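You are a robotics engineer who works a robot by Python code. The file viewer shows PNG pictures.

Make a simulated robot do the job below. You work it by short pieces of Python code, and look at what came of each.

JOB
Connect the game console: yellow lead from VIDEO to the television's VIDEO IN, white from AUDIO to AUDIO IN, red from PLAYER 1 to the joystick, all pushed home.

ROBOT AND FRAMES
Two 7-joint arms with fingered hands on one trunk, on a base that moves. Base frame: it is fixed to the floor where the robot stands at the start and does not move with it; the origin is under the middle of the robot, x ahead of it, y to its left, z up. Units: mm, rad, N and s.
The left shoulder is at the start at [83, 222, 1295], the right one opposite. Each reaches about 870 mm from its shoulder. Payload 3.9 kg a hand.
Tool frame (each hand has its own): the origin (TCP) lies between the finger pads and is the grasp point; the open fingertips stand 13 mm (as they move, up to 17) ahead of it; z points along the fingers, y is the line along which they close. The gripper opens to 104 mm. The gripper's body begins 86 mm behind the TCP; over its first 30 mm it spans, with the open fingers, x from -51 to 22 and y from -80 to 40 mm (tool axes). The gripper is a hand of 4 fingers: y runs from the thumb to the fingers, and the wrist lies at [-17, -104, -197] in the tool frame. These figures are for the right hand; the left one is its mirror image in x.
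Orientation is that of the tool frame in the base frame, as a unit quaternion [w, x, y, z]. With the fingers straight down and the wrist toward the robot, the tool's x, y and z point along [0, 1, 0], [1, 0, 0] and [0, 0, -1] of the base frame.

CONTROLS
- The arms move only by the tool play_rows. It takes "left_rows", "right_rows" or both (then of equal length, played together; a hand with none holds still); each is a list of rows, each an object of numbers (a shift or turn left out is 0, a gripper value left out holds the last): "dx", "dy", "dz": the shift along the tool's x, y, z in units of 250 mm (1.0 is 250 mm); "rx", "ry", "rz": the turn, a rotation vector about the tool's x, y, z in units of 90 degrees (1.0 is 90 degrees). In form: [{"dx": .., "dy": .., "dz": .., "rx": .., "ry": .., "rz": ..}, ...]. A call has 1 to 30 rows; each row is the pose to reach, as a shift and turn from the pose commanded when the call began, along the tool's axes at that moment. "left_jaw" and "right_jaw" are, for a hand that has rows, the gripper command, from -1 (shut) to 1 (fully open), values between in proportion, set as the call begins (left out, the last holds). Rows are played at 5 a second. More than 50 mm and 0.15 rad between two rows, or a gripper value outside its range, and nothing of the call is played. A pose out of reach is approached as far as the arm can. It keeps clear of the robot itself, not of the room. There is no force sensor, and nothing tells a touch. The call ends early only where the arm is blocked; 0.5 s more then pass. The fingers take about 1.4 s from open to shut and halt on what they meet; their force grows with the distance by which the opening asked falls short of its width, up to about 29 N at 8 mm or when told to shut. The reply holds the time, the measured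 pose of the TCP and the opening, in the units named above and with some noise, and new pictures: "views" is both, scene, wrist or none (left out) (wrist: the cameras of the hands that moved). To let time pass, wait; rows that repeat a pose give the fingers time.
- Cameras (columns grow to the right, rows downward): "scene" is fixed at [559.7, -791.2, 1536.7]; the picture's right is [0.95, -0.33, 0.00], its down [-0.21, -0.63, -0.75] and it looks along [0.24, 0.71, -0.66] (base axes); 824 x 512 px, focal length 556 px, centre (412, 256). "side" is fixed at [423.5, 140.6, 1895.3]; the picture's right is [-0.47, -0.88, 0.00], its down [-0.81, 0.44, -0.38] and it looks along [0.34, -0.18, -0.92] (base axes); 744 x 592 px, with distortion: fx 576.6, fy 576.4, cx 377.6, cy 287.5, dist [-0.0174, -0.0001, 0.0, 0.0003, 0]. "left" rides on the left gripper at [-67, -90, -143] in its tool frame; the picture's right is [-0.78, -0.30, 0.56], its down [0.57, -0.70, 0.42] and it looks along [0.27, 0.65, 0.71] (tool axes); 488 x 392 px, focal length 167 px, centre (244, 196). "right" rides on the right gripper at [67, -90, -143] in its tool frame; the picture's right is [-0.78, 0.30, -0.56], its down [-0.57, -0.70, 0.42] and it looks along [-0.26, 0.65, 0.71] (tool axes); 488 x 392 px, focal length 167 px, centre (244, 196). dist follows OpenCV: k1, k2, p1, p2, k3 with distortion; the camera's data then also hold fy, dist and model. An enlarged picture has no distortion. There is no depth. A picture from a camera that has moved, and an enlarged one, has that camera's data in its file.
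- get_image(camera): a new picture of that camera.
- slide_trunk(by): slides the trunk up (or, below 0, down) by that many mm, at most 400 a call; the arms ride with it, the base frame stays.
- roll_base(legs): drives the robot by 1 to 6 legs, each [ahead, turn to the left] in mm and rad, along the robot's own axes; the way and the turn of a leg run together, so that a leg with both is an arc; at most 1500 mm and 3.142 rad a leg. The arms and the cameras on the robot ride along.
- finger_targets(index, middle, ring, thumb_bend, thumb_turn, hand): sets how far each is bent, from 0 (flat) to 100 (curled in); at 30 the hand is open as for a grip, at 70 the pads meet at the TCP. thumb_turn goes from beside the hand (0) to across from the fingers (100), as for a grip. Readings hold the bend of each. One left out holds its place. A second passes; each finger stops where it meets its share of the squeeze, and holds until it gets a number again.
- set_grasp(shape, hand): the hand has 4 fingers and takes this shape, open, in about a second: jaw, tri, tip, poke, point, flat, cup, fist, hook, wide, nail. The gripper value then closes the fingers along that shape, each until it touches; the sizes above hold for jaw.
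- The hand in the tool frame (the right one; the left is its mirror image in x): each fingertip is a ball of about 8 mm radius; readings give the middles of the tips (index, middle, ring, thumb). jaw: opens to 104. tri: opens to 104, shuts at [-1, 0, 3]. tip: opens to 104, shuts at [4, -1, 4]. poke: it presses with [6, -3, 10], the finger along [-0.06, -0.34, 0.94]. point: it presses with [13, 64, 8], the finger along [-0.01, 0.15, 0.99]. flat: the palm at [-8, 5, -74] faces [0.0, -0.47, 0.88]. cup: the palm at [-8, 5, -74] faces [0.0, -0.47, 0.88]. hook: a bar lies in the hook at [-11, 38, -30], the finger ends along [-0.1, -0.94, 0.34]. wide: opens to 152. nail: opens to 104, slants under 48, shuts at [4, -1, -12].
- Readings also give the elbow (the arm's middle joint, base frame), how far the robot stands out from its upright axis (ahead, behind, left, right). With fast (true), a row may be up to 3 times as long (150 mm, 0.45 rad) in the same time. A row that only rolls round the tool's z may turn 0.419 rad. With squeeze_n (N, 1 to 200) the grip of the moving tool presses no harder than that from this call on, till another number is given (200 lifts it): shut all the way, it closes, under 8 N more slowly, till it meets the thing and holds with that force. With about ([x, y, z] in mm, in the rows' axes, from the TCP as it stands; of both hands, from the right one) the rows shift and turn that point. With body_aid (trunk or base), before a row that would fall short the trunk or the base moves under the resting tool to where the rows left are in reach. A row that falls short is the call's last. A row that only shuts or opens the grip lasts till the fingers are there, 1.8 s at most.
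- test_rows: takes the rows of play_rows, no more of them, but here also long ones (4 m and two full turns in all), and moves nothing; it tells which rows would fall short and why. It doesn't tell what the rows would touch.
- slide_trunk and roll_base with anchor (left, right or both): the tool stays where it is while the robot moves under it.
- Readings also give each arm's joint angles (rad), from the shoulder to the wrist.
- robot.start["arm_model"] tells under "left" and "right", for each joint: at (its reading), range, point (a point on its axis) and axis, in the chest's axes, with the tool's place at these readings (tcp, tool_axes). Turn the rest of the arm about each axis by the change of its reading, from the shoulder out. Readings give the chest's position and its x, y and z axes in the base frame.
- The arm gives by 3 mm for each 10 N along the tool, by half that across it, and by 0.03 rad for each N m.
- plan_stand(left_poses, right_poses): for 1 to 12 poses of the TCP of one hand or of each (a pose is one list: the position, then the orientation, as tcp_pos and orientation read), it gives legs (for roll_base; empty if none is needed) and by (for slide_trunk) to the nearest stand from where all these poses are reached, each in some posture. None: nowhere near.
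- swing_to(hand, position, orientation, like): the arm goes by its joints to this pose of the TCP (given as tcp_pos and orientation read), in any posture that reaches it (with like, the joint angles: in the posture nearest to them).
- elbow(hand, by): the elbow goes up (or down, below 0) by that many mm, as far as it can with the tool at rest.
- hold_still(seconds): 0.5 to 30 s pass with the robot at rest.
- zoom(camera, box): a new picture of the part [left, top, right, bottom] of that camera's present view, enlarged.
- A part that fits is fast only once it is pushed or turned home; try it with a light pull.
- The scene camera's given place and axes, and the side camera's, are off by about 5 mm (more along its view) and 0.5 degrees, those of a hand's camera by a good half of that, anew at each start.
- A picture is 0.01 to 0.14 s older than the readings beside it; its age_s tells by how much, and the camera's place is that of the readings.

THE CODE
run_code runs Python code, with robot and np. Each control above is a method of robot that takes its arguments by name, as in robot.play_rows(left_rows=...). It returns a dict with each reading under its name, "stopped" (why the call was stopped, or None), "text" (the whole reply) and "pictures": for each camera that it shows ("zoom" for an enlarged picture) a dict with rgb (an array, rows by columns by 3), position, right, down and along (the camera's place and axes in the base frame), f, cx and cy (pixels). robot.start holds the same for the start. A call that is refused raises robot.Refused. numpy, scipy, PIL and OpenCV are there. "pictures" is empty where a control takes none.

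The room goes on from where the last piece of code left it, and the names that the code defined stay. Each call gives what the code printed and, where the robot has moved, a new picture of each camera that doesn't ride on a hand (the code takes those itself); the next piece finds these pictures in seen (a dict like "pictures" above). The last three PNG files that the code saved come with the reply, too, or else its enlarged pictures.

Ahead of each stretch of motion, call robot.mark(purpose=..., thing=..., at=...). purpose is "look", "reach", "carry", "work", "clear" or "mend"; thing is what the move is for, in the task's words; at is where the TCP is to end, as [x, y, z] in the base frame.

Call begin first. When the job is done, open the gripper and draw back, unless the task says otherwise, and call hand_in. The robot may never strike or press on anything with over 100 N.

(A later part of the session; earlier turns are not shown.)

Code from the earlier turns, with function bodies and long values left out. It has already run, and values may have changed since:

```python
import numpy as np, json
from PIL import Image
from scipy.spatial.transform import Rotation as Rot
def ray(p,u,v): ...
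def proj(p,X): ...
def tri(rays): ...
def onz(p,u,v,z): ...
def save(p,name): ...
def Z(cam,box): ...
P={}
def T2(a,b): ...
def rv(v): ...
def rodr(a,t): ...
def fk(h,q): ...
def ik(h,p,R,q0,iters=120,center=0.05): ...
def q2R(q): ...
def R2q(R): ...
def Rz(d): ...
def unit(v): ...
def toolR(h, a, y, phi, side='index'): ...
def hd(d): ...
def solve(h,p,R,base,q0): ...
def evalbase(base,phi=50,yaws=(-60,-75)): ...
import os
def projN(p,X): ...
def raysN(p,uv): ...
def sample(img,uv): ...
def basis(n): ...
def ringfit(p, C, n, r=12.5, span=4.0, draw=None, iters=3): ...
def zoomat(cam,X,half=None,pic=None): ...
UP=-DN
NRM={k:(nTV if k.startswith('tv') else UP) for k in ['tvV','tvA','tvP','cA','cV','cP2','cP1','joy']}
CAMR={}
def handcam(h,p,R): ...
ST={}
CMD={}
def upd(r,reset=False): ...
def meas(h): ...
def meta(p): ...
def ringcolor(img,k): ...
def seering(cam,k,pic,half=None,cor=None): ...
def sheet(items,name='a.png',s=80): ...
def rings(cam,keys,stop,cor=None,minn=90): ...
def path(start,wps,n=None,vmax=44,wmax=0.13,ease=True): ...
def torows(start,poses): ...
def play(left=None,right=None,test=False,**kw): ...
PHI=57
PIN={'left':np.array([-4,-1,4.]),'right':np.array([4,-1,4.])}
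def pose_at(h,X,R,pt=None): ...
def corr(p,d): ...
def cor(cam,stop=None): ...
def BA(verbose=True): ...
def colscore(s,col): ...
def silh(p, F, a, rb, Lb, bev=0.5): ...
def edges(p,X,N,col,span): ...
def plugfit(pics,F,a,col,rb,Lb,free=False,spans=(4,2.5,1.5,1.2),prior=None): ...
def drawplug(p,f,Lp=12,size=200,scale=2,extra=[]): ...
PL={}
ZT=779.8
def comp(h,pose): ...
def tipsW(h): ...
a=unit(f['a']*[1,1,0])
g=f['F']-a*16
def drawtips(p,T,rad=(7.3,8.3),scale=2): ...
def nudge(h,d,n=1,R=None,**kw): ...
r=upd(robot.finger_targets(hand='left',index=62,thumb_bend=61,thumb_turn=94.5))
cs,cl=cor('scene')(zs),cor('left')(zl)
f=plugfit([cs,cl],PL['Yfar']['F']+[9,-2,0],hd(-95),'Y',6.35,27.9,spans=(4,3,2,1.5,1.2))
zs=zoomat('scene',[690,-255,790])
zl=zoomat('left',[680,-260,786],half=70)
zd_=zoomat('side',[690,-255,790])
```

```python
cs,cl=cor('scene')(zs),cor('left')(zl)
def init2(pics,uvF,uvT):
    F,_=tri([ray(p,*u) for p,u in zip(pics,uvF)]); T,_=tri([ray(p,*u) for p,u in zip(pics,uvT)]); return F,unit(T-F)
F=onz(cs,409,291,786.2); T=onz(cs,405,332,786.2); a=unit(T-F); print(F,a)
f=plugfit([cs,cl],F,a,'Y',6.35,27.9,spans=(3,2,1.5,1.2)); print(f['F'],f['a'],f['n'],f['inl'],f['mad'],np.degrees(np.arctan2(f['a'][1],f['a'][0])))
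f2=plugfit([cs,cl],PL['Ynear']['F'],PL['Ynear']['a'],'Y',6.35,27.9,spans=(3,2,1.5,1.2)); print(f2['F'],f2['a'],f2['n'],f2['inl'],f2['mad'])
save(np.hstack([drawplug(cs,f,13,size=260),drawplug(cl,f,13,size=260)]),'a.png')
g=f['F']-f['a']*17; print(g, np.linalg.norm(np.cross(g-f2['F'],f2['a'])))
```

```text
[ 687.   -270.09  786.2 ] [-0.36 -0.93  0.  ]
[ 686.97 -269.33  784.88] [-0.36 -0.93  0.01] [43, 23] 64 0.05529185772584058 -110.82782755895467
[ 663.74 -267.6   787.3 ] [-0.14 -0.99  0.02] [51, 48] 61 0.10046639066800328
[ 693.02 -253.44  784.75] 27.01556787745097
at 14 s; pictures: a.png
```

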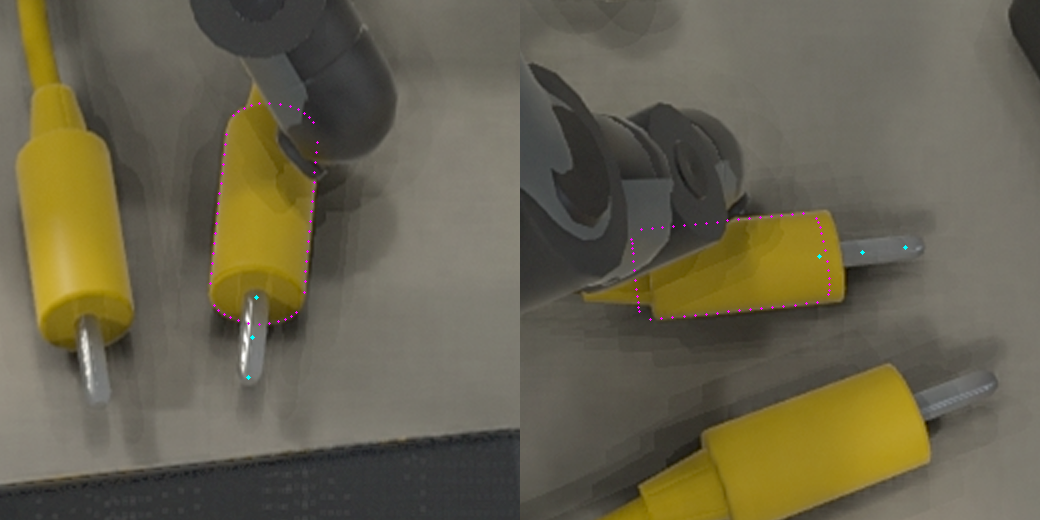

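```python
p,R=meas('left'); print(p+R@np.array([-66.5,-90.4,-142.5]), zl['position'], zl['age_s'])
C=np.c_[zl['right'],zl['down'],zl['along']]; print(np.degrees(Rot.from_matrix(C@(R@CAMR['left']).T).as_rotvec()))
pl,o1=rings('left',list(NRM),3,cor=cor('left'))
for k in NRM: print(k,P[k])
zl2=zoomat('left',[680,-260,786],half=41); cl2=cor('left')(zl2); print(zl2['position'],zl2['f'],zl['f'])
for pics in([cs],[cl],[cl2]):
    f2=plugfit(pics,PL['Ynear']['F'],PL['Ynear']['a'],'Y',6.35,27.9,spans=(4,3,2,1.5,1.2),prior=lambda F,a:np.array([(F[2]-786.2)*5,a[2]*100])); print(f2['F'],f2['a'],f2['n'],f2['inl'],f2['mad'])
print(PL['Ynear']['F'])
```

```text
[ 637.56 -215.26  956.17] [ 636.9 -214.8  957. ] 0.023
[0.04 0.12 0.1 ]
left tvA [879.39 -44.83 815.91] 12.66 0.06 109
left tvP [ 874.99 -110.11  816.09] 12.64 0.03 120
left cA [ 961.36 -265.61  821.24] 12.52 0.06 120
left cV [ 955.2  -325.05  821.26] 12.54 0.05 120
left cP2 [ 949.31 -384.49  821.27] 12.53 0.06 120
left cP1 [ 943.18 -444.13  821.25] 12.51 0.08 120
left joy [ 656.14 -408.18  819.87] 12.51 0.06 120
tvV [883.61  19.3  817.14]
tvA [879.34 -45.52 817.12]
tvP [ 874.98 -110.26  817.14]
cA [ 962.62 -265.53  821.24]
cV [ 956.39 -325.14  821.26]
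cP2 [ 950.16 -384.56  821.27]
cP1 [ 943.88 -444.25  821.25]
joy [ 656.68 -408.74  819.87]
[ 636.9 -214.8  957. ] 993.5 583.1
[ 663.91 -266.98  786.2 ] [-0.14 -0.99  0.  ] [51] 50 0.05328587365300921
[ 663.11 -267.76  786.2 ] [-0.14 -0.99  0.  ] [48] 45 0.0414420489057185
[ 663.03 -268.47  786.19] [-0.16 -0.98  0.11] [56] 53 0.10717898048648844
[ 663.85 -267.06  786.18]
at 14 s; pictures: 138_zoom.png, 139_zoom.png, 141_zoom.png
```

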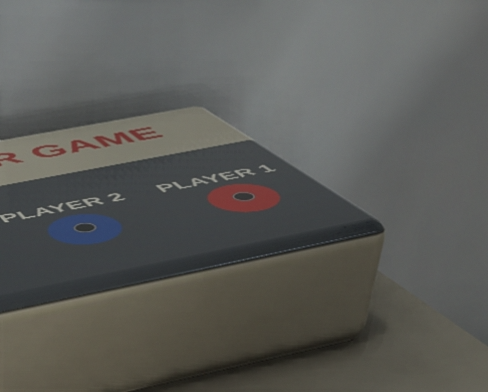

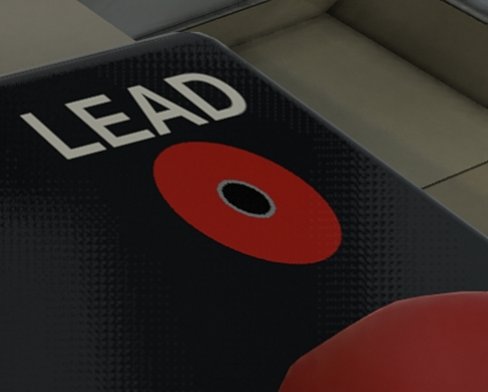

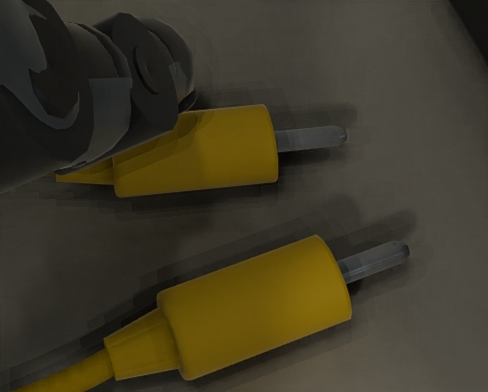

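```python
f=PL['Ynear']; a=unit(f['a']*[1,1,0]); g=f['F']-a*18+[-0.3,-0.3,0]; g[2]=786.2
Rpick=toolR('left',a,np.cross(UP,a),PHI)
r=upd(robot.finger_targets(hand='left',index=65,thumb_bend=63.5))
print(r['left_fingertips'],r['left_bend'],r['left_width'])
def fingerframe(h,a,R,gap_i,zi,zt,g):
    # pose that puts the index ball gap_i from the plug axis at height zi, the thumb ball at height zt, pinch centred along the plug on g
    ti,tt=[np.array(ST[h+'_fingertips'][i],float) for i in(0,3)]
    for _ in range(3):
        d=R@(tt-ti); yv=R[:,1]; ang=((zt-zi)-d[2])/np.cross(a,d)[2]; R=rv(a*ang)@R
    s=np.cross(UP,a); s*=np.sign(s@R[:,1]); I=R@ti; M=R@(ti+tt)/2
    p=g*[1,1,0]+s*(gap_i-I@s)-a*(M@a)+UP*(zi-I[2])
    return p,R
want=fingerframe('left',a,Rpick,14.0,790.5,791.2,g)
robot.mark(purpose='reach',thing='yellow lead',at=[float(x) for x in want[0].round()])
e0=np.array([1.2,-0.5,1.0]); hov=(want[0]-e0+[0,0,7],want[1])
c=CMD['left']
r=play(path(c,[(c[0]+[-8,0,9],c[1]),(hov[0]+[8,0,13],hov[1]),hov],vmax=12),squeeze_n=16)
print(want[0],tipsW('left'))
def rel(h,g,a):
    s=np.cross(UP,a); T=tipsW(h)[[0,3]]-g; print('index/thumb: along',T@a,'side',T@s,'up',T[:,2])
rel('left',g,a)
zs=zoomat('scene',g); zl=zoomat('left',g,half=41); T=tipsW('left')
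save(drawtips(cor('scene')(zs),T)[150:850,400:1300],'a.png'); save(drawtips(cor('left')(zl),T),'b.png')
```

```text
[[-7.6, 13.7, 4.1], [11.1, -6.7, -56.5], [30.7, -10.9, -60.2], [-6.7, -19.4, 2.7]] [65.0, 100.0, 100.0, 62.0, 96.0] 17.9
left t 16.3 rows 7 pos [ 667.2 -243.3  795.7] err [ 0.9  -1.99 -0.11] rot err [ 0.05 -0.09 -0.08] w 17.9 q [0.115, 0.548, -1.218, 1.756, -0.529, -0.827, 2.079]
[ 667.5  -241.81  789.81] [[ 679.53 -253.77  796.4 ]
 [ 666.23 -202.71  837.08]
 [ 664.71 -183.84  829.52]
 [ 646.99 -247.56  797.06]]
index/thumb: along [2.29 0.73] side [ 13.9  -19.19] up [10.2  10.86]
at 16 s; pictures: scene, side, a.png, b.png
```

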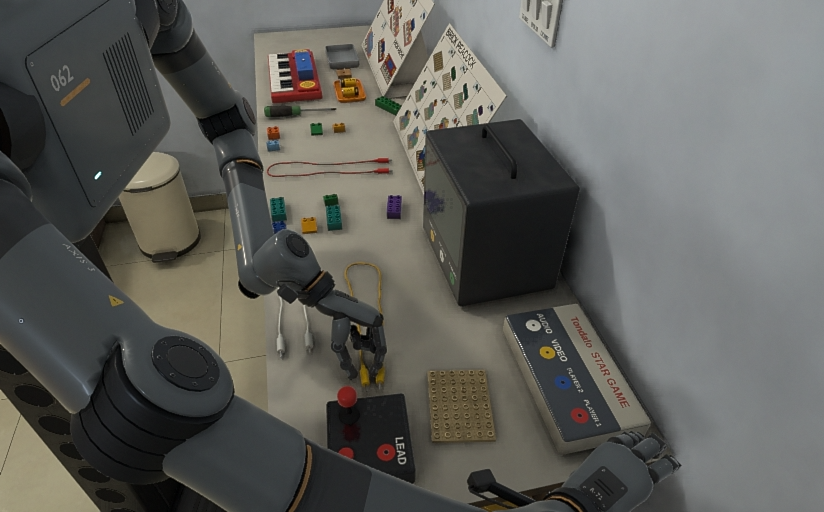

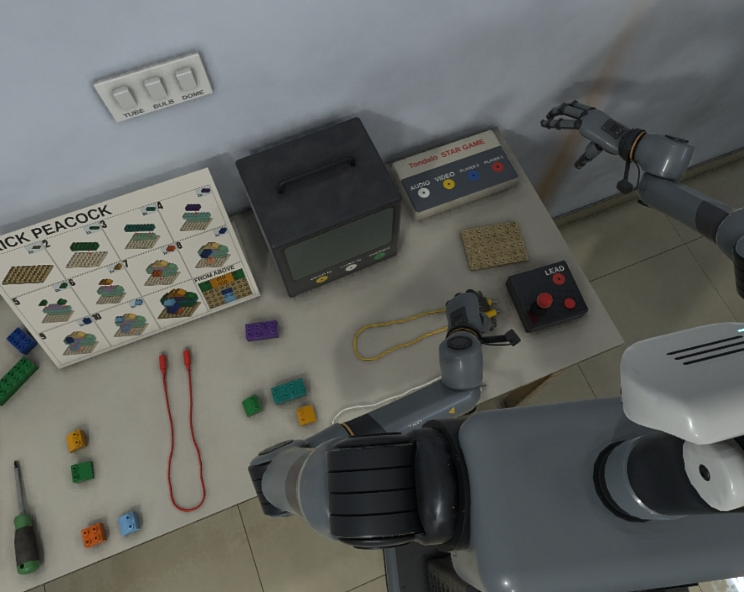

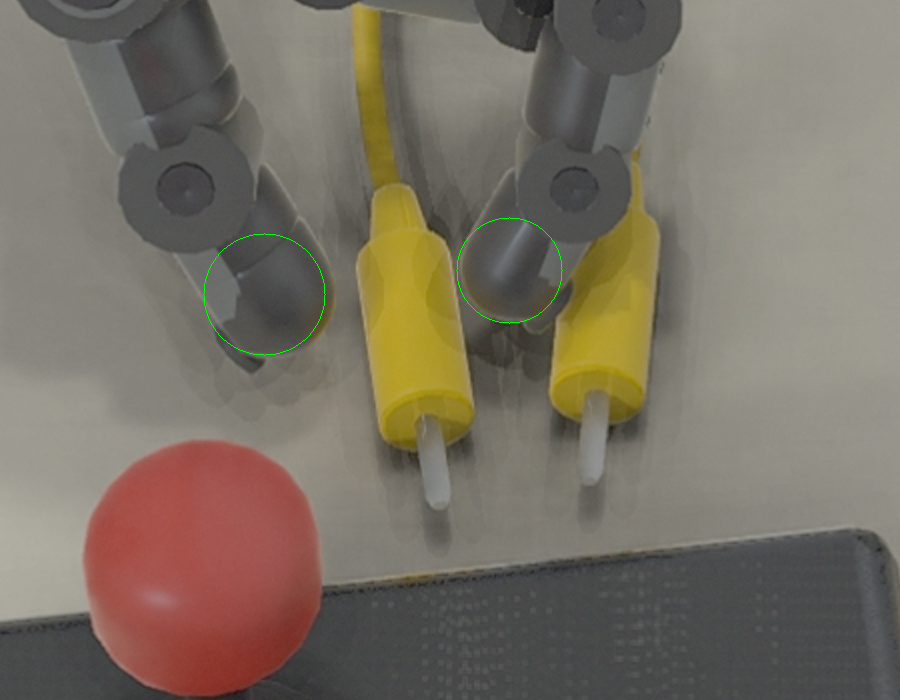

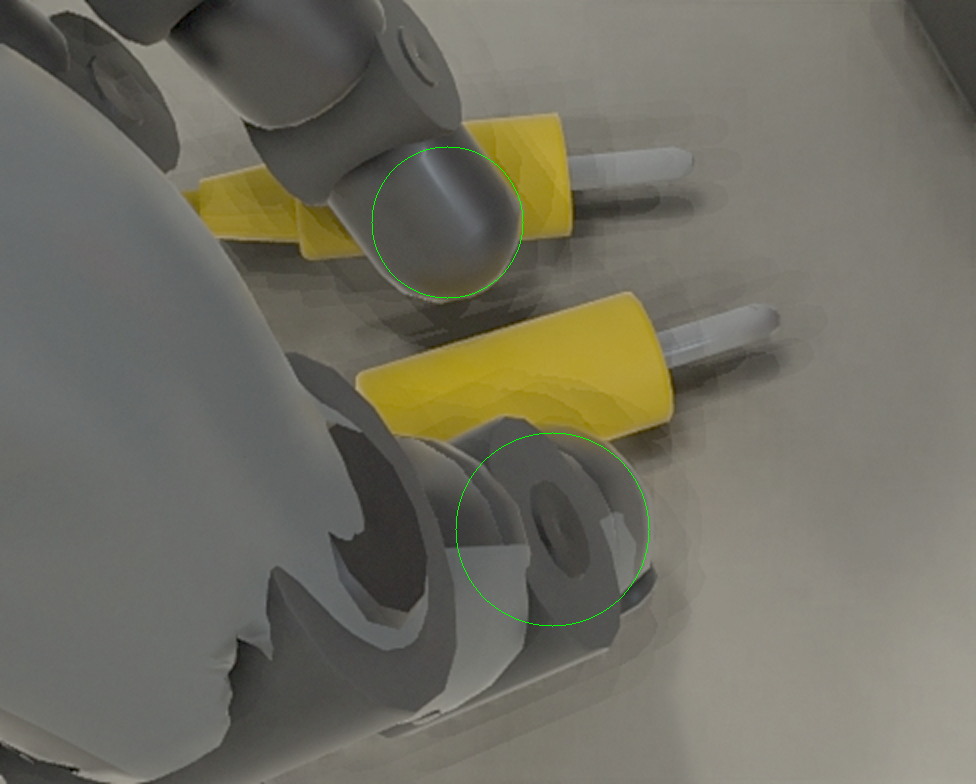

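```python
r=nudge('left',-a*1.0+[0,0,-5.9],n=2)
rel('left',g,a); print(r['left_fingertips'])
zs=zoomat('scene',g); T=tipsW('left')
save(drawtips(cor('scene')(zs),T)[150:850,400:1300],'a.png')
if 3.4<T[0][2]-786.2<5.0:
    r=upd(robot.finger_targets(hand='left',index=68,thumb_bend=69.5))
    print(r['left_fingertips'],r['left_bend'],r['left_width'],r['left_tcp_pos']); rel('left',g,a)
    zs=zoomat('scene',g); zl=zoomat('left',g,half=41); T=tipsW('left')
    save(drawtips(cor('scene')(zs),T)[150:850,400:1300],'b.png'); save(drawtips(cor('left')(zl),T),'c.png')
```

```text
left t 16.9 rows 2 pos [ 667.7 -242.   791. ] err [ 1.26 -1.68  1.09] rot err [ 0.05 -0.09 -0.08] w 18.2 q [0.11, 0.545, -1.215, 1.737, -0.539, -0.81, 2.087]
index/thumb: along [ 0.93 -0.63] side [ 14.22 -18.88] up [5.5  6.16]
[[-7.6, 13.7, 4.1], [11.1, -6.7, -56.5], [30.7, -10.9, -60.2], [-6.7, -19.4, 2.7]]
at 17 s; pictures: scene, side, a.png
```

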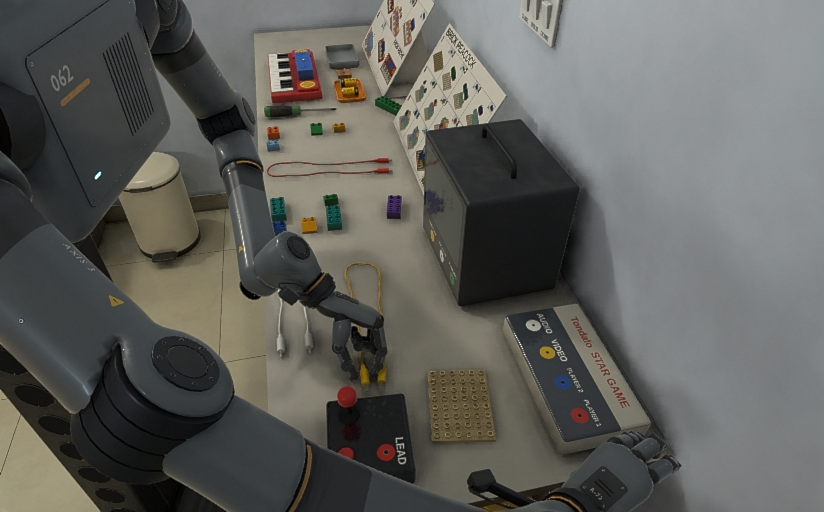

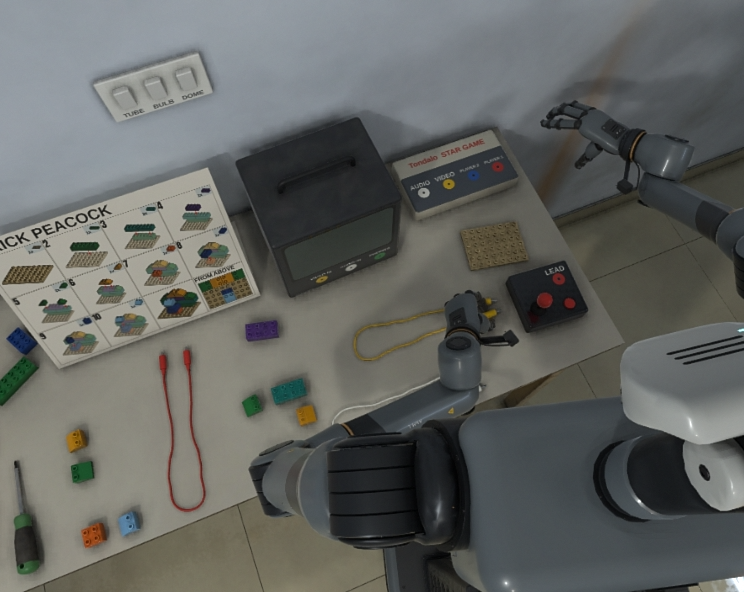

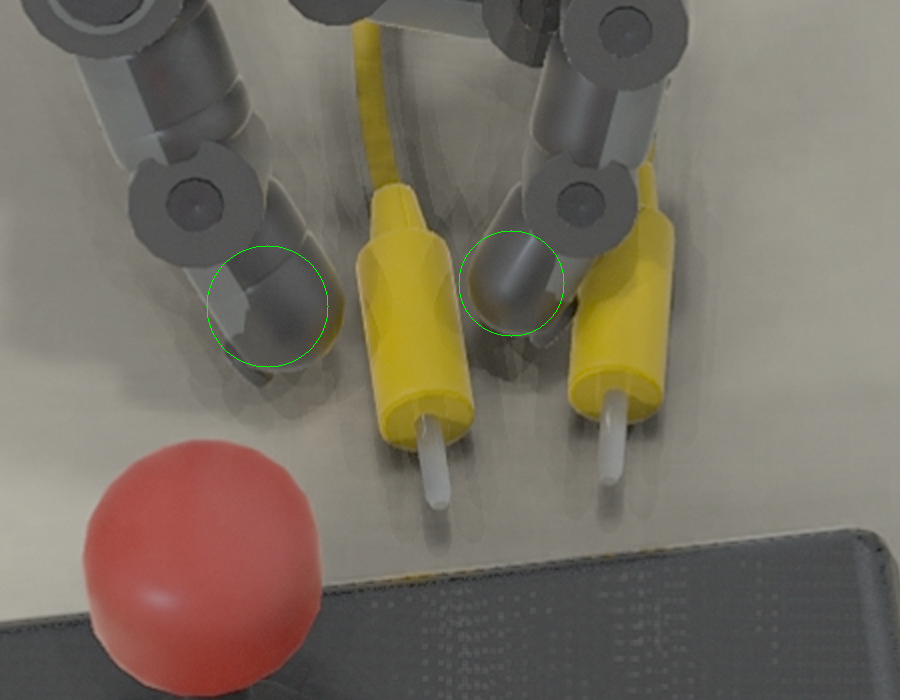

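```python
r=nudge('left',[-0.3,0,-1.1],n=1)
rel('left',g,a); print(r['left_fingertips'])
r=upd(robot.finger_targets(hand='left',index=68.5,thumb_bend=69))
print(r['left_fingertips'],r['left_bend'],r['left_width'],r['left_tcp_pos']); rel('left',g,a)
zs=zoomat('scene',g); zl=zoomat('left',g,half=41); T=tipsW('left')
save(drawtips(cor('scene')(zs),T)[150:850,400:1300],'b.png'); save(drawtips(cor('left')(zl),T),'c.png')
```

```text
left t 17.5 rows 1 pos [ 667.8 -241.7  791.5] err [ 1.66 -1.38  2.69] rot err [ 0.05 -0.09 -0.08] w 17.5 q [0.11, 0.546, -1.215, 1.738, -0.538, -0.812, 2.087]
index/thumb: along [ 0.62 -0.15] side [ 14.27 -17.13] up [6.  4.9]
[[-7.6, 13.7, 4.1], [11.1, -6.7, -56.5], [30.7, -10.9, -60.2], [-6.4, -17.7, 4.6]]
[[-8.2, 11.1, 4.0], [11.1, -6.7, -56.5], [30.7, -10.9, -60.2], [-6.8, -13.6, 4.5]] [67.0, 100.0, 100.0, 70.0, 97.0] 9.0 [667.0, -241.8, 790.3]
index/thumb: along [1.28 0.34] side [ 10.89 -13.8 ] up [5.21 4.01]
at 19 s; pictures: scene, side, b.png, c.png
```

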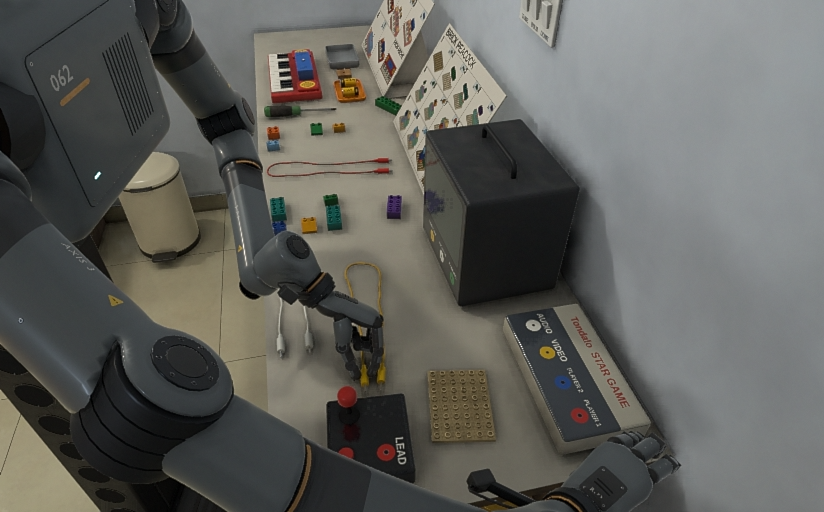

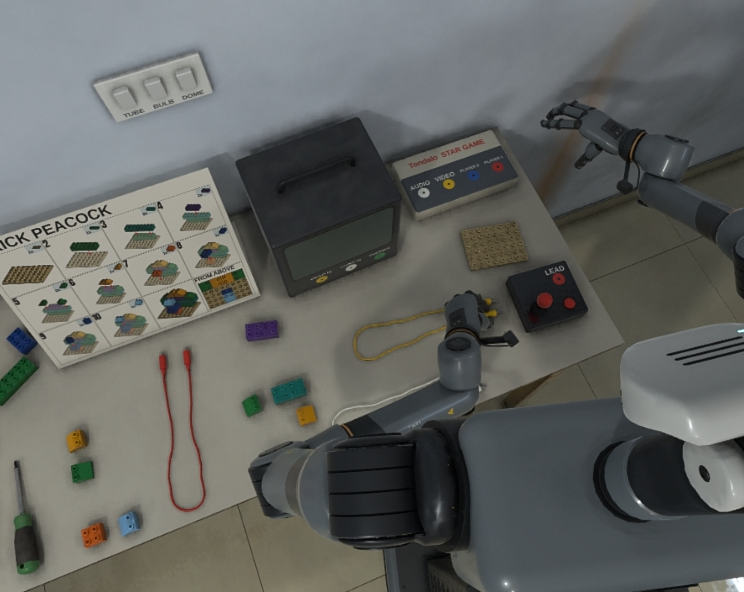

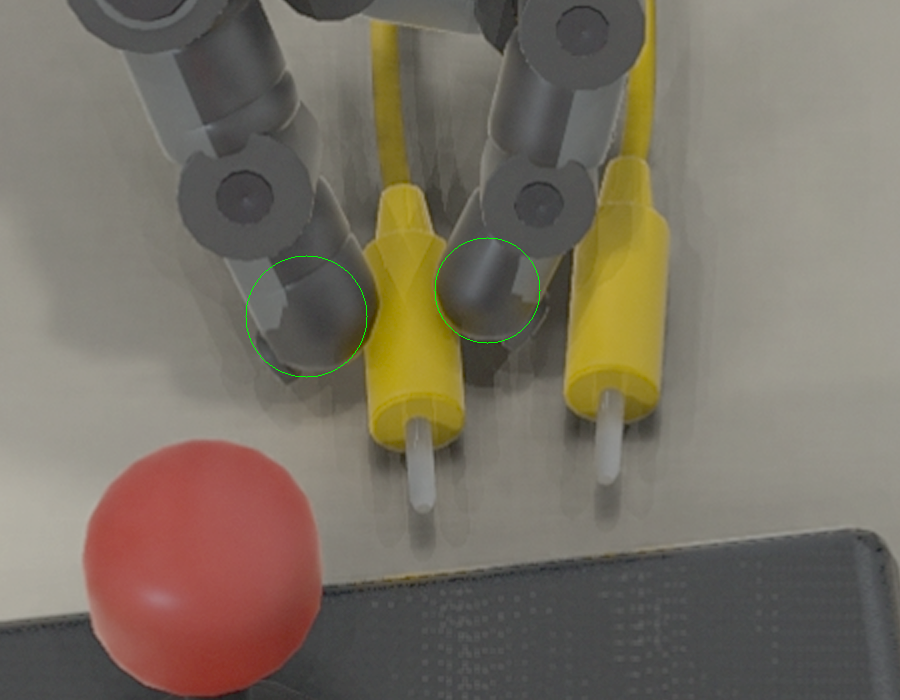

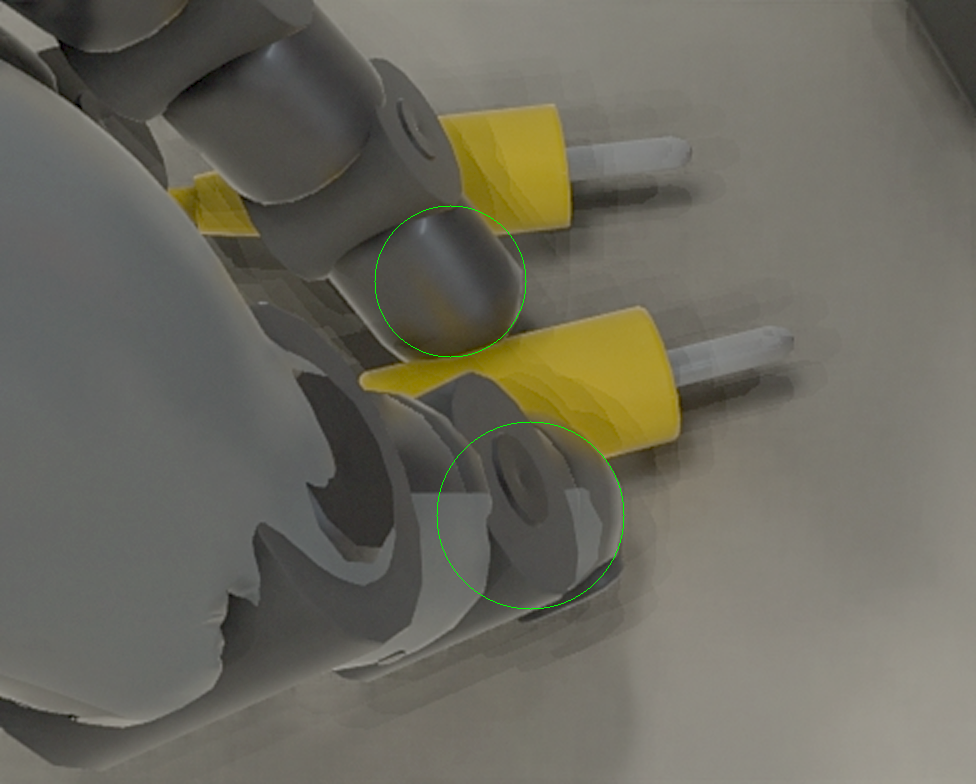

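```python
robot.mark(purpose='carry',thing='yellow lead',at=[956,-325,850])
r=nudge('left',[0,0,48],n=6)
print(r['left_fingertips'],r['left_bend'],r['left_width'])
CAMT={'left':np.array([-66.5,-90.4,-142.5]),'right':np.array([66.5,-90.4,142.5*-1])}
def toolfromcam(h,p):
    C=np.c_[p['right'],p['down'],p['along']]; U,_,Vt=np.linalg.svd(C@CAMR[h].T); R=U@Vt
    return p['position']-R@CAMT[h],R
p,R=meas('left'); G=p+R@PIN['left']
zs=zoomat('scene',G); zl=zoomat('left',G+a*8,half=41); cs,cl=cor('scene')(zs),cor('left')(zl)
f=plugfit([cs,cl],G+a*17+[-1,0,-4.5],hd(-102),'Y',6.35,27.9,spans=(4,3,2,1.5,1.2)); print(f['F'],f['a'],f['n'],f['inl'],f['mad'])
pt,Rt=toolfromcam('left',zl); print('in tool',Rt.T@(f['F']-pt),Rt.T@f['a'])
save(np.hstack([drawplug(cs,f,13,size=260),drawplug(cl,f,13,size=260)]),'a.png')
```

```text
left t 20.4 rows 6 pos [ 668.2 -240.3  837.4] err [2.06 0.02 0.59] rot err [ 0.21 -0.1  -0.08] w 5.5 q [0.124, 0.597, -1.206, 1.909, -0.45, -0.922, 2.002]
[[-7.6, 9.9, 4.1], [11.1, -6.7, -56.5], [30.7, -10.9, -60.2], [-7.5, -10.2, 5.2]] [68.0, 100.0, 100.0, 70.0, 98.0] 5.5
[ 658.26 -264.84  836.55] [-0.18 -0.97 -0.17] [16, 6] 19 0.09833683865611517
in tool [-23.02  -6.88  14.54] [-0.73 -0.04  0.68]
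at 20 s; pictures: scene, side, a.png
```

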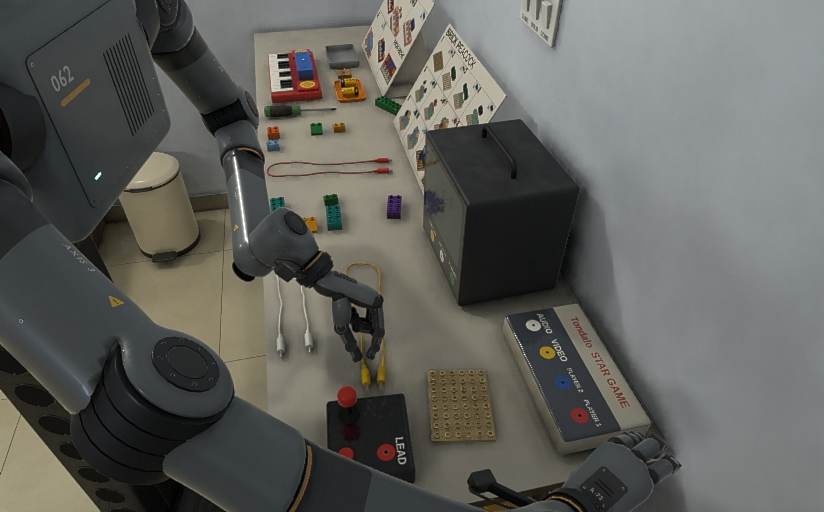

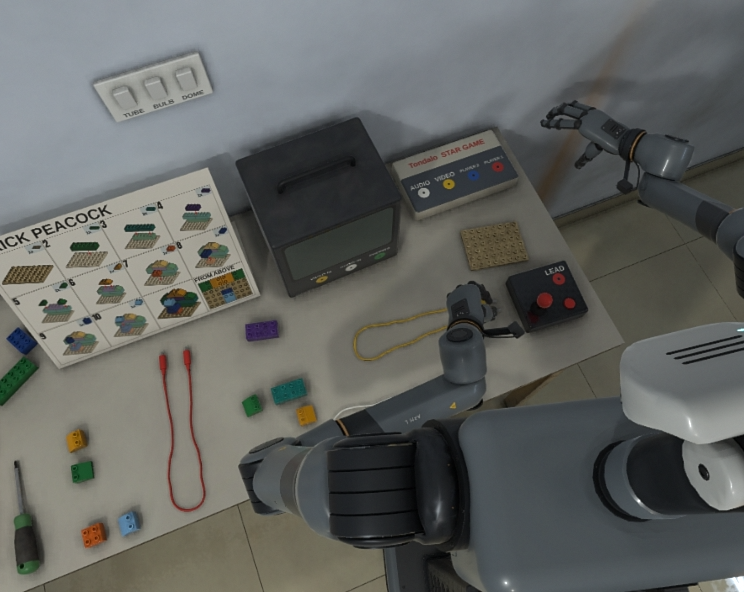

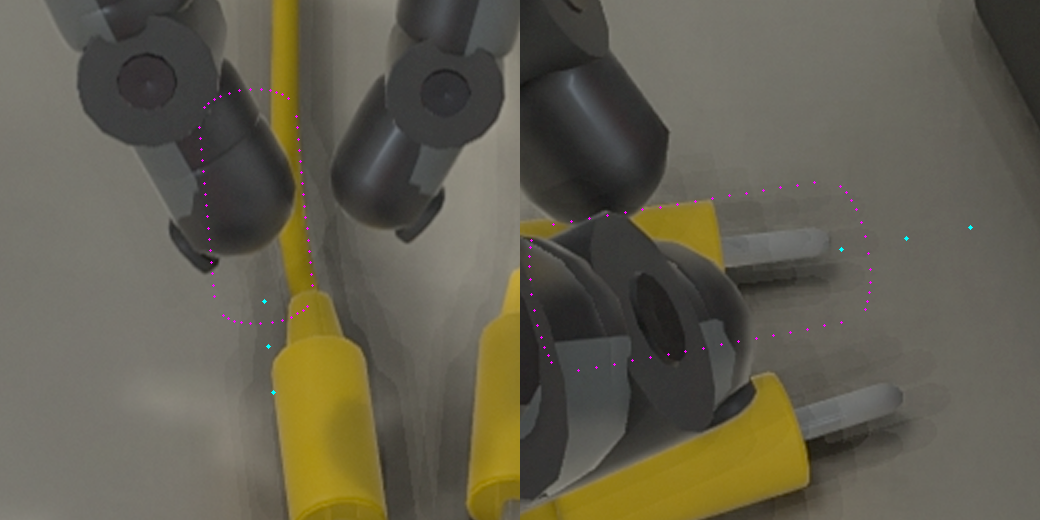

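```python
robot.mark(purpose='mend',thing='yellow lead',at=[667,-242,815])
r=upd(robot.set_grasp(shape='nail',hand='left'))
print(r['left_fingertips'],r['left_bend'],r['left_width'])
r=nudge('left',[0,0,-12],n=6,left_jaw=-0.56,squeeze_n=6)
print(r['left_fingertips'],r['left_bend'],r['left_width'])
p,R=meas('left'); G=p+R@np.array([-4,0,-8.])
zs=zoomat('scene',G); zl=zoomat('left',G,half=41); T=tipsW('left')
save(drawtips(cor('scene')(zs),T)[150:850,400:1300],'a.png'); save(drawtips(cor('left')(zl),T),'b.png')
```

```text
[[-12.5, 57.3, 2.5], [11.3, -4.1, -46.4], [30.3, -7.6, -55.3], [0.1, -59.2, 0.4]] [31.0, 93.0, 95.0, 37.0, 98.0] 95.4
left t 23.3 rows 6 pos [ 666.6 -241.5  823. ] err [ 0.46 -1.18 -1.81] rot err [ 0.05 -0.09 -0.08] w 24.6 q [0.124, 0.585, -1.216, 1.866, -0.476, -0.897, 2.03]
[[-9.5, 17.7, -12.3], [11.3, -4.1, -46.4], [30.2, -7.6, -54.1], [-0.9, -21.9, -12.6]] [72.0, 93.0, 95.0, 50.0, 100.0] 24.6
at 23 s; pictures: scene, side, a.png, b.png
```

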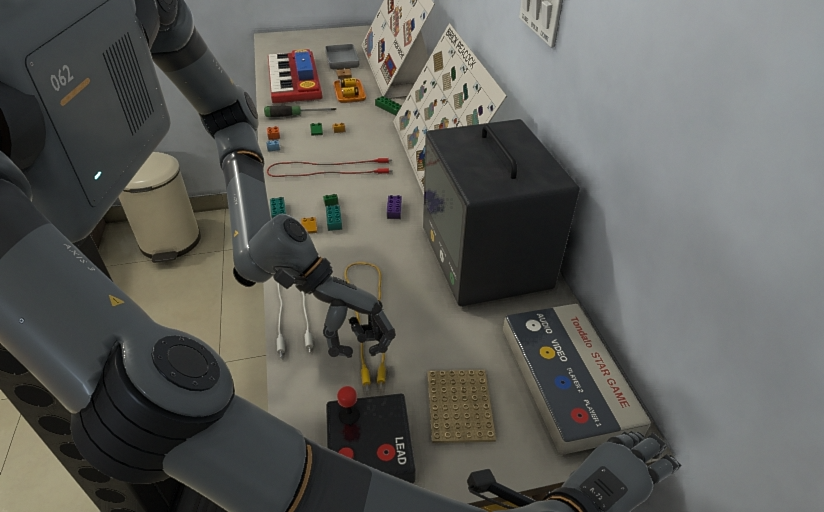

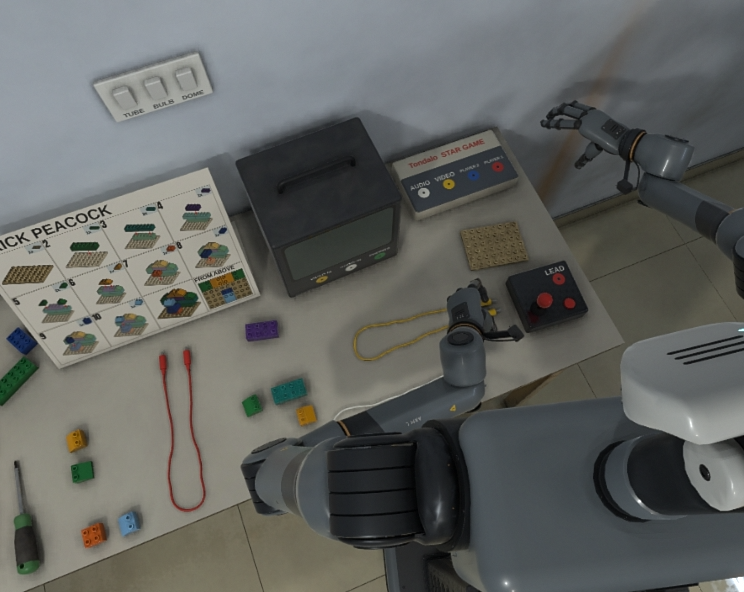

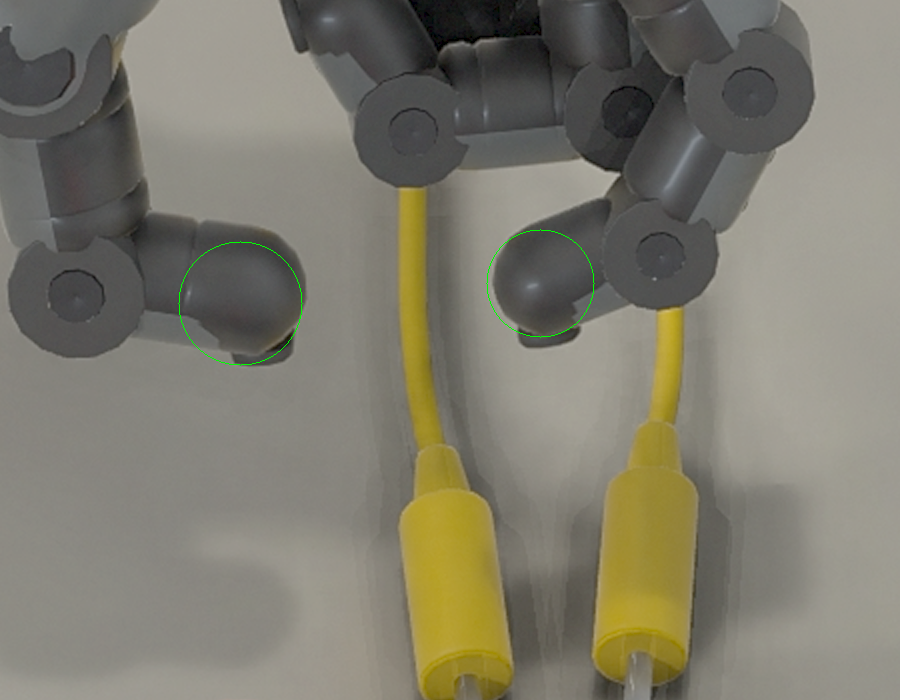

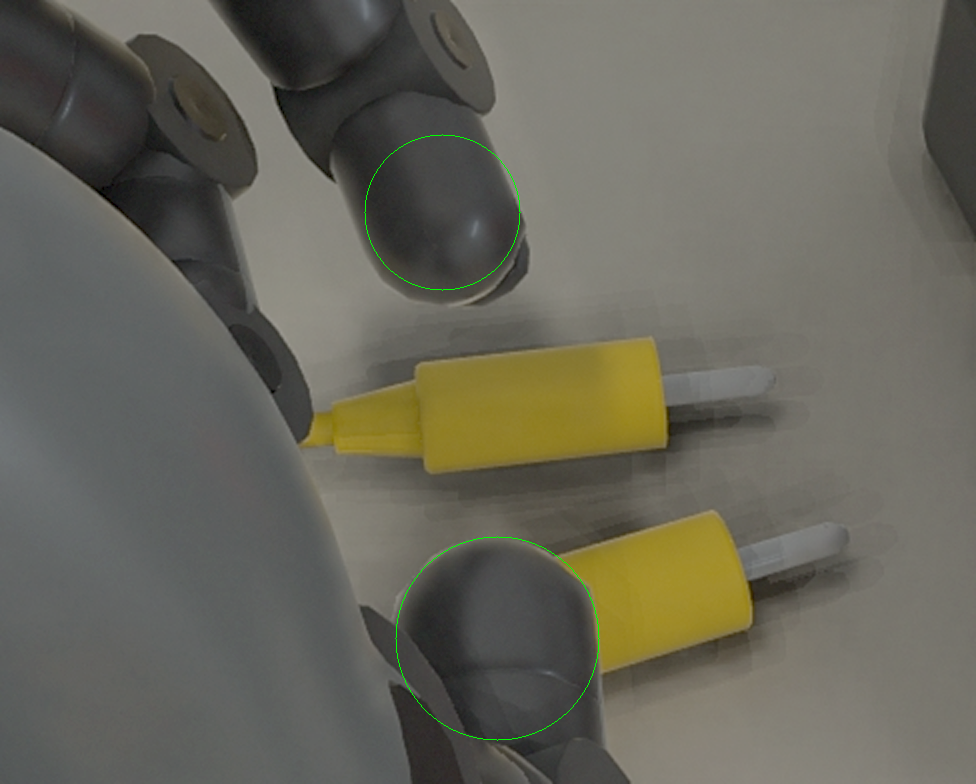

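```python
fs=sorted(os.listdir('pics')); print(fs[-40:])
im=Image.open('pics/'+fs[-3]); print(im.info)
```

```text
['152_scene.json', '152_scene.png', '152_side.json', '152_side.png', '155_scene.json', '155_scene.png', '156_zoom.json', '156_zoom.png', '157_left.json', '157_left.png', '158_zoom.json', '158_zoom.png', '159_scene.json', '159_scene.png', '159_side.json', '159_side.png', '161_scene.json', '161_scene.png', '162_zoom.json', '162_zoom.png', '163_left.json', '163_left.png', '164_zoom.json', '164_zoom.png', '165_scene.json', '165_scene.png', '165_side.json', '165_side.png', '168_scene.json', '168_scene.png', '169_zoom.json', '169_zoom.png', '170_left.json', '170_left.png', '171_zoom.json', '171_zoom.png', '172_scene.json', '172_scene.png', '172_side.json', '172_side.png']
{}
at 23 s; pictures: none, as the robot has not moved
```

```python
print([x for x in fs if 'zoom.png' in x][-12:])
zz=[x for x in fs if 'zoom.png' in x]
A=np.array(Image.open('pics/'+zz[-7]).convert('RGB')); B=np.array(Image.open('pics/'+zz[-6]).convert('RGB')); print(zz[-7],zz[-6],A.shape,B.shape)
gam=lambda im:(255*(im/255.)**0.55).astype(np.uint8)
save(np.hstack([gam(A)[:,200:650],gam(B)[:,200:650]]),'a.png')
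```

```text
['138_zoom.png', '139_zoom.png', '141_zoom.png', '145_zoom.png', '147_zoom.png', '151_zoom.png', '156_zoom.png', '158_zoom.png', '162_zoom.png', '164_zoom.png', '169_zoom.png', '171_zoom.png']
151_zoom.png 156_zoom.png (512, 824, 3) (512, 824, 3)
at 23 s; pictures: a.png
```

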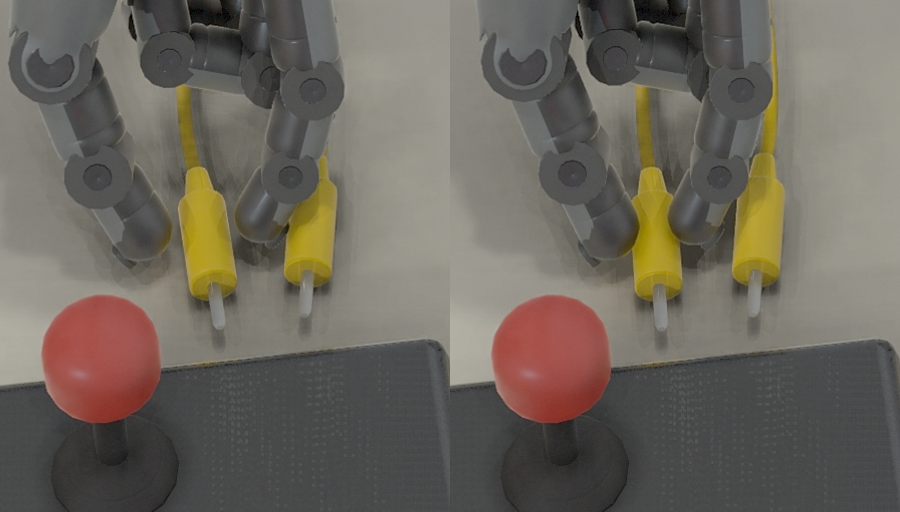

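```python
flat=lambda F,a:np.array([(F[2]-786.2)*5,a[2]*100])
zs=zoomat('scene',[680,-255,790]); cs=cor('scene')(zs)
fN=plugfit([cs],PL['Ynear']['F'],PL['Ynear']['a'],'Y',6.35,27.9,spans=(4,3,2,1.5,1.2),prior=flat); print(fN['F'],fN['a'],fN['n'],fN['inl'])
fF=plugfit([cs],[689,-270.5,786.2],hd(-110),'Y',6.35,27.9,spans=(4,3,2,1.5,1.2),prior=flat); print(fF['F'],fF['a'],fF['n'],fF['inl'])
a=unit(fN['a']*[1,1,0]); s=np.cross(UP,a)
gN=fN['F']-a*23; gF=fF['F']-fF['a']*24; print(gN,gF,np.linalg.norm(gN-gF))
def nailR(h,a,t,yawfrac=0.6):
    # pinch line level, tool tilted by t toward the plug's pin (index side)
    sg=-1 if h=='left' else 1
    R=toolR(h,a,np.cross(UP,a)*(-sg),90-t); d=np.array([sg*8.3,28,0.3])
    for _ in range(3):
        w=R@d; R=rv(a*(-w[2]/np.cross(a,w)[2]))@R
    w=R@d; e=np.arcsin((w@a)/np.linalg.norm(w)); k=np.sign(np.cross(UP,w)@a)
    return rv(-UP*k*e*yawfrac)@R
Rn=nailR('left',a,22); print(Rn, Rn@[-8.3,28,0.3], a)
ti=np.array([-12.5,57.3,2.5]); tt=np.array([0.1,-59.2,0.4])
I0=gN+s*14.2; I0[2]=ZT+9.8
pp=I0-Rn@ti; print('thumb',pp+Rn@tt,'ringPIP',pp+Rn@[36,33,-37],'cam',pp+Rn@CAMT['left'])
hov=comp('left',(pp+[0,0,11],Rn)); hov=(pp+[0,0,11]-np.array([1,-1,0.5]),Rn)
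c=CMD['left']
r=play(path(c,[(c[0]+[-20,-2,0],Rot.from_matrix([c[1],Rn]).mean().as_matrix()),hov],n=7),left_jaw=1)
print(r['left_fingertips'],tipsW('left'),I0)
zs=zoomat('scene',[660,-255,790]); T=tipsW('left'); save(drawtips(cor('scene')(zs),T,scale=1),'a.png')
```

```text
[ 665.3  -266.96  786.2 ] [-0.16 -0.99  0.  ] [54] 53
[ 688.55 -270.79  786.2 ] [-0.34 -0.94  0.  ] [49] 47
[ 668.9  -244.24  786.2 ] [ 696.78 -248.25  786.2 ] 28.16791752422587
[[-0.04  0.99 -0.09]
 [ 0.93  0.   -0.38]
 [-0.37 -0.1  -0.92]] [28.18 -7.67  0.  ] [-0.16 -0.99  0.  ]
thumb [ 566.67 -234.58  798.56] ringPIP [ 660.3  -186.82  810.41] cam [ 551.51 -242.88  958.34]
left t 25.2 rows 7 pos [ 626.9 -235.1  803.2] err [ 2.29 -1.87 -0.31] rot err [-0.08  0.04  0.32] w 103.9 q [0.101, 0.436, -1.269, 1.85, -0.408, -1.239, 1.979]
[[-12.1, 58.1, 3.2], [10.6, -3.0, -44.9], [30.2, -7.6, -54.1], [-0.3, -60.2, 0.9]] [[ 684.99 -246.91  798.89]
 [ 627.45 -208.39  840.93]
 [ 622.76 -186.82  842.55]
 [ 566.95 -236.34  808.58]] [ 682.92 -246.47  789.6 ]
at 25 s; pictures: scene, side, a.png
```

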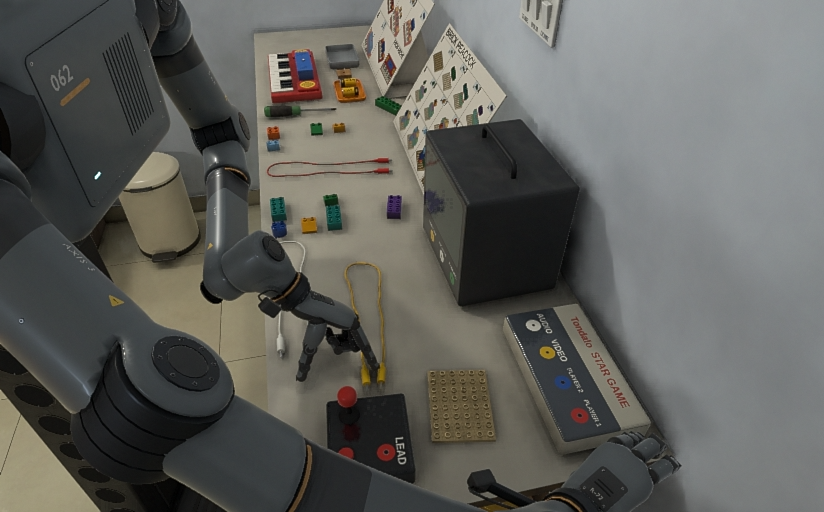

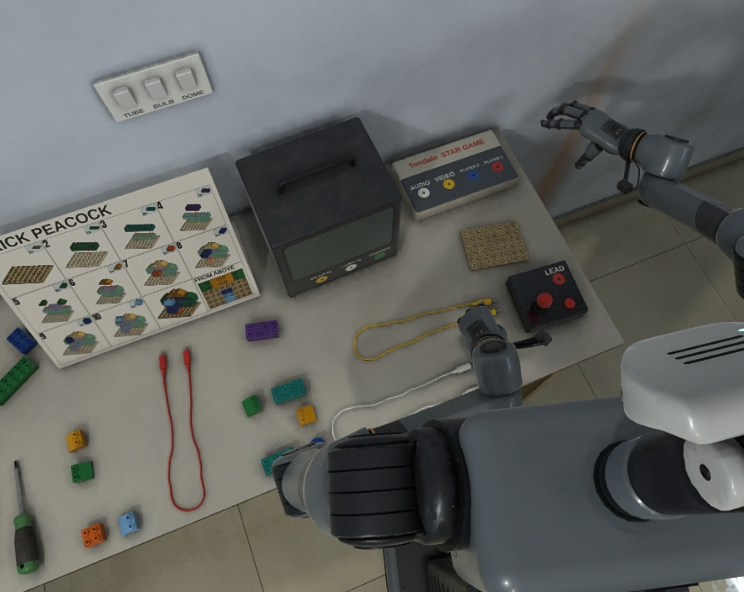

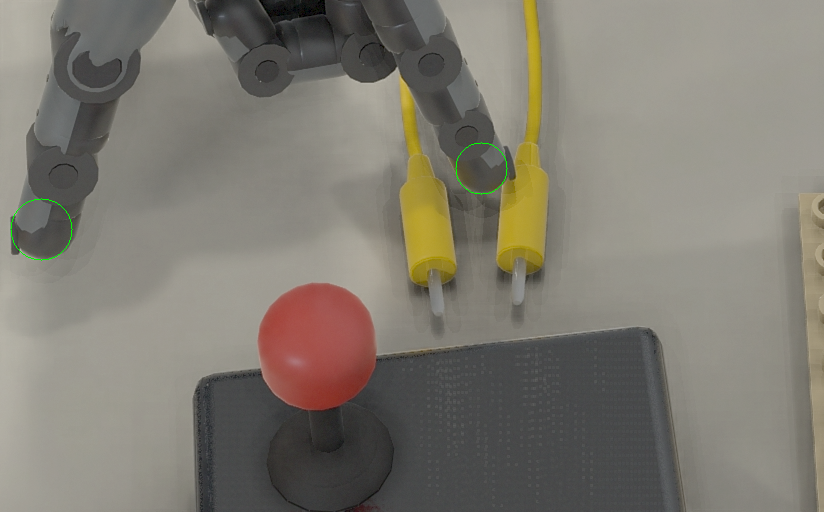

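```python
c=CMD['left']; T=tipsW('left'); d0=I0-T[0]+[-0.3,0,-0.8]
p1=c[0]+[d0[0],d0[1],d0[2]*0.3]; p2=c[0]+d0; p3=p2+s*30+a*3
poses=[(p1,Rn),((p1+p2)/2,Rn),(p2,Rn)]+[(p2+(p3-p2)*k,Rn) for k in(0.15,0.4,0.65,0.87,1)]
r=play(poses)
print(tipsW('left'))
zs=zoomat('scene',[690,-255,790]); T=tipsW('left'); save(drawtips(cor('scene')(zs),T,scale=1),'a.png')
```

```text
left t 27.0 rows 8 pos [ 652.2 -241.9  793.4] err [ 0.79 -1.44 -0.02] rot err [-0.02  0.11  0.22] w 103.8 q [0.148, 0.428, -1.243, 1.789, -0.354, -1.197, 1.974]
[[ 710.26 -253.8   789.01]
 [ 652.84 -215.23  831.16]
 [ 648.19 -193.65  832.8 ]
 [ 592.25 -243.05  798.85]]
at 27 s; pictures: scene, side, a.png
```

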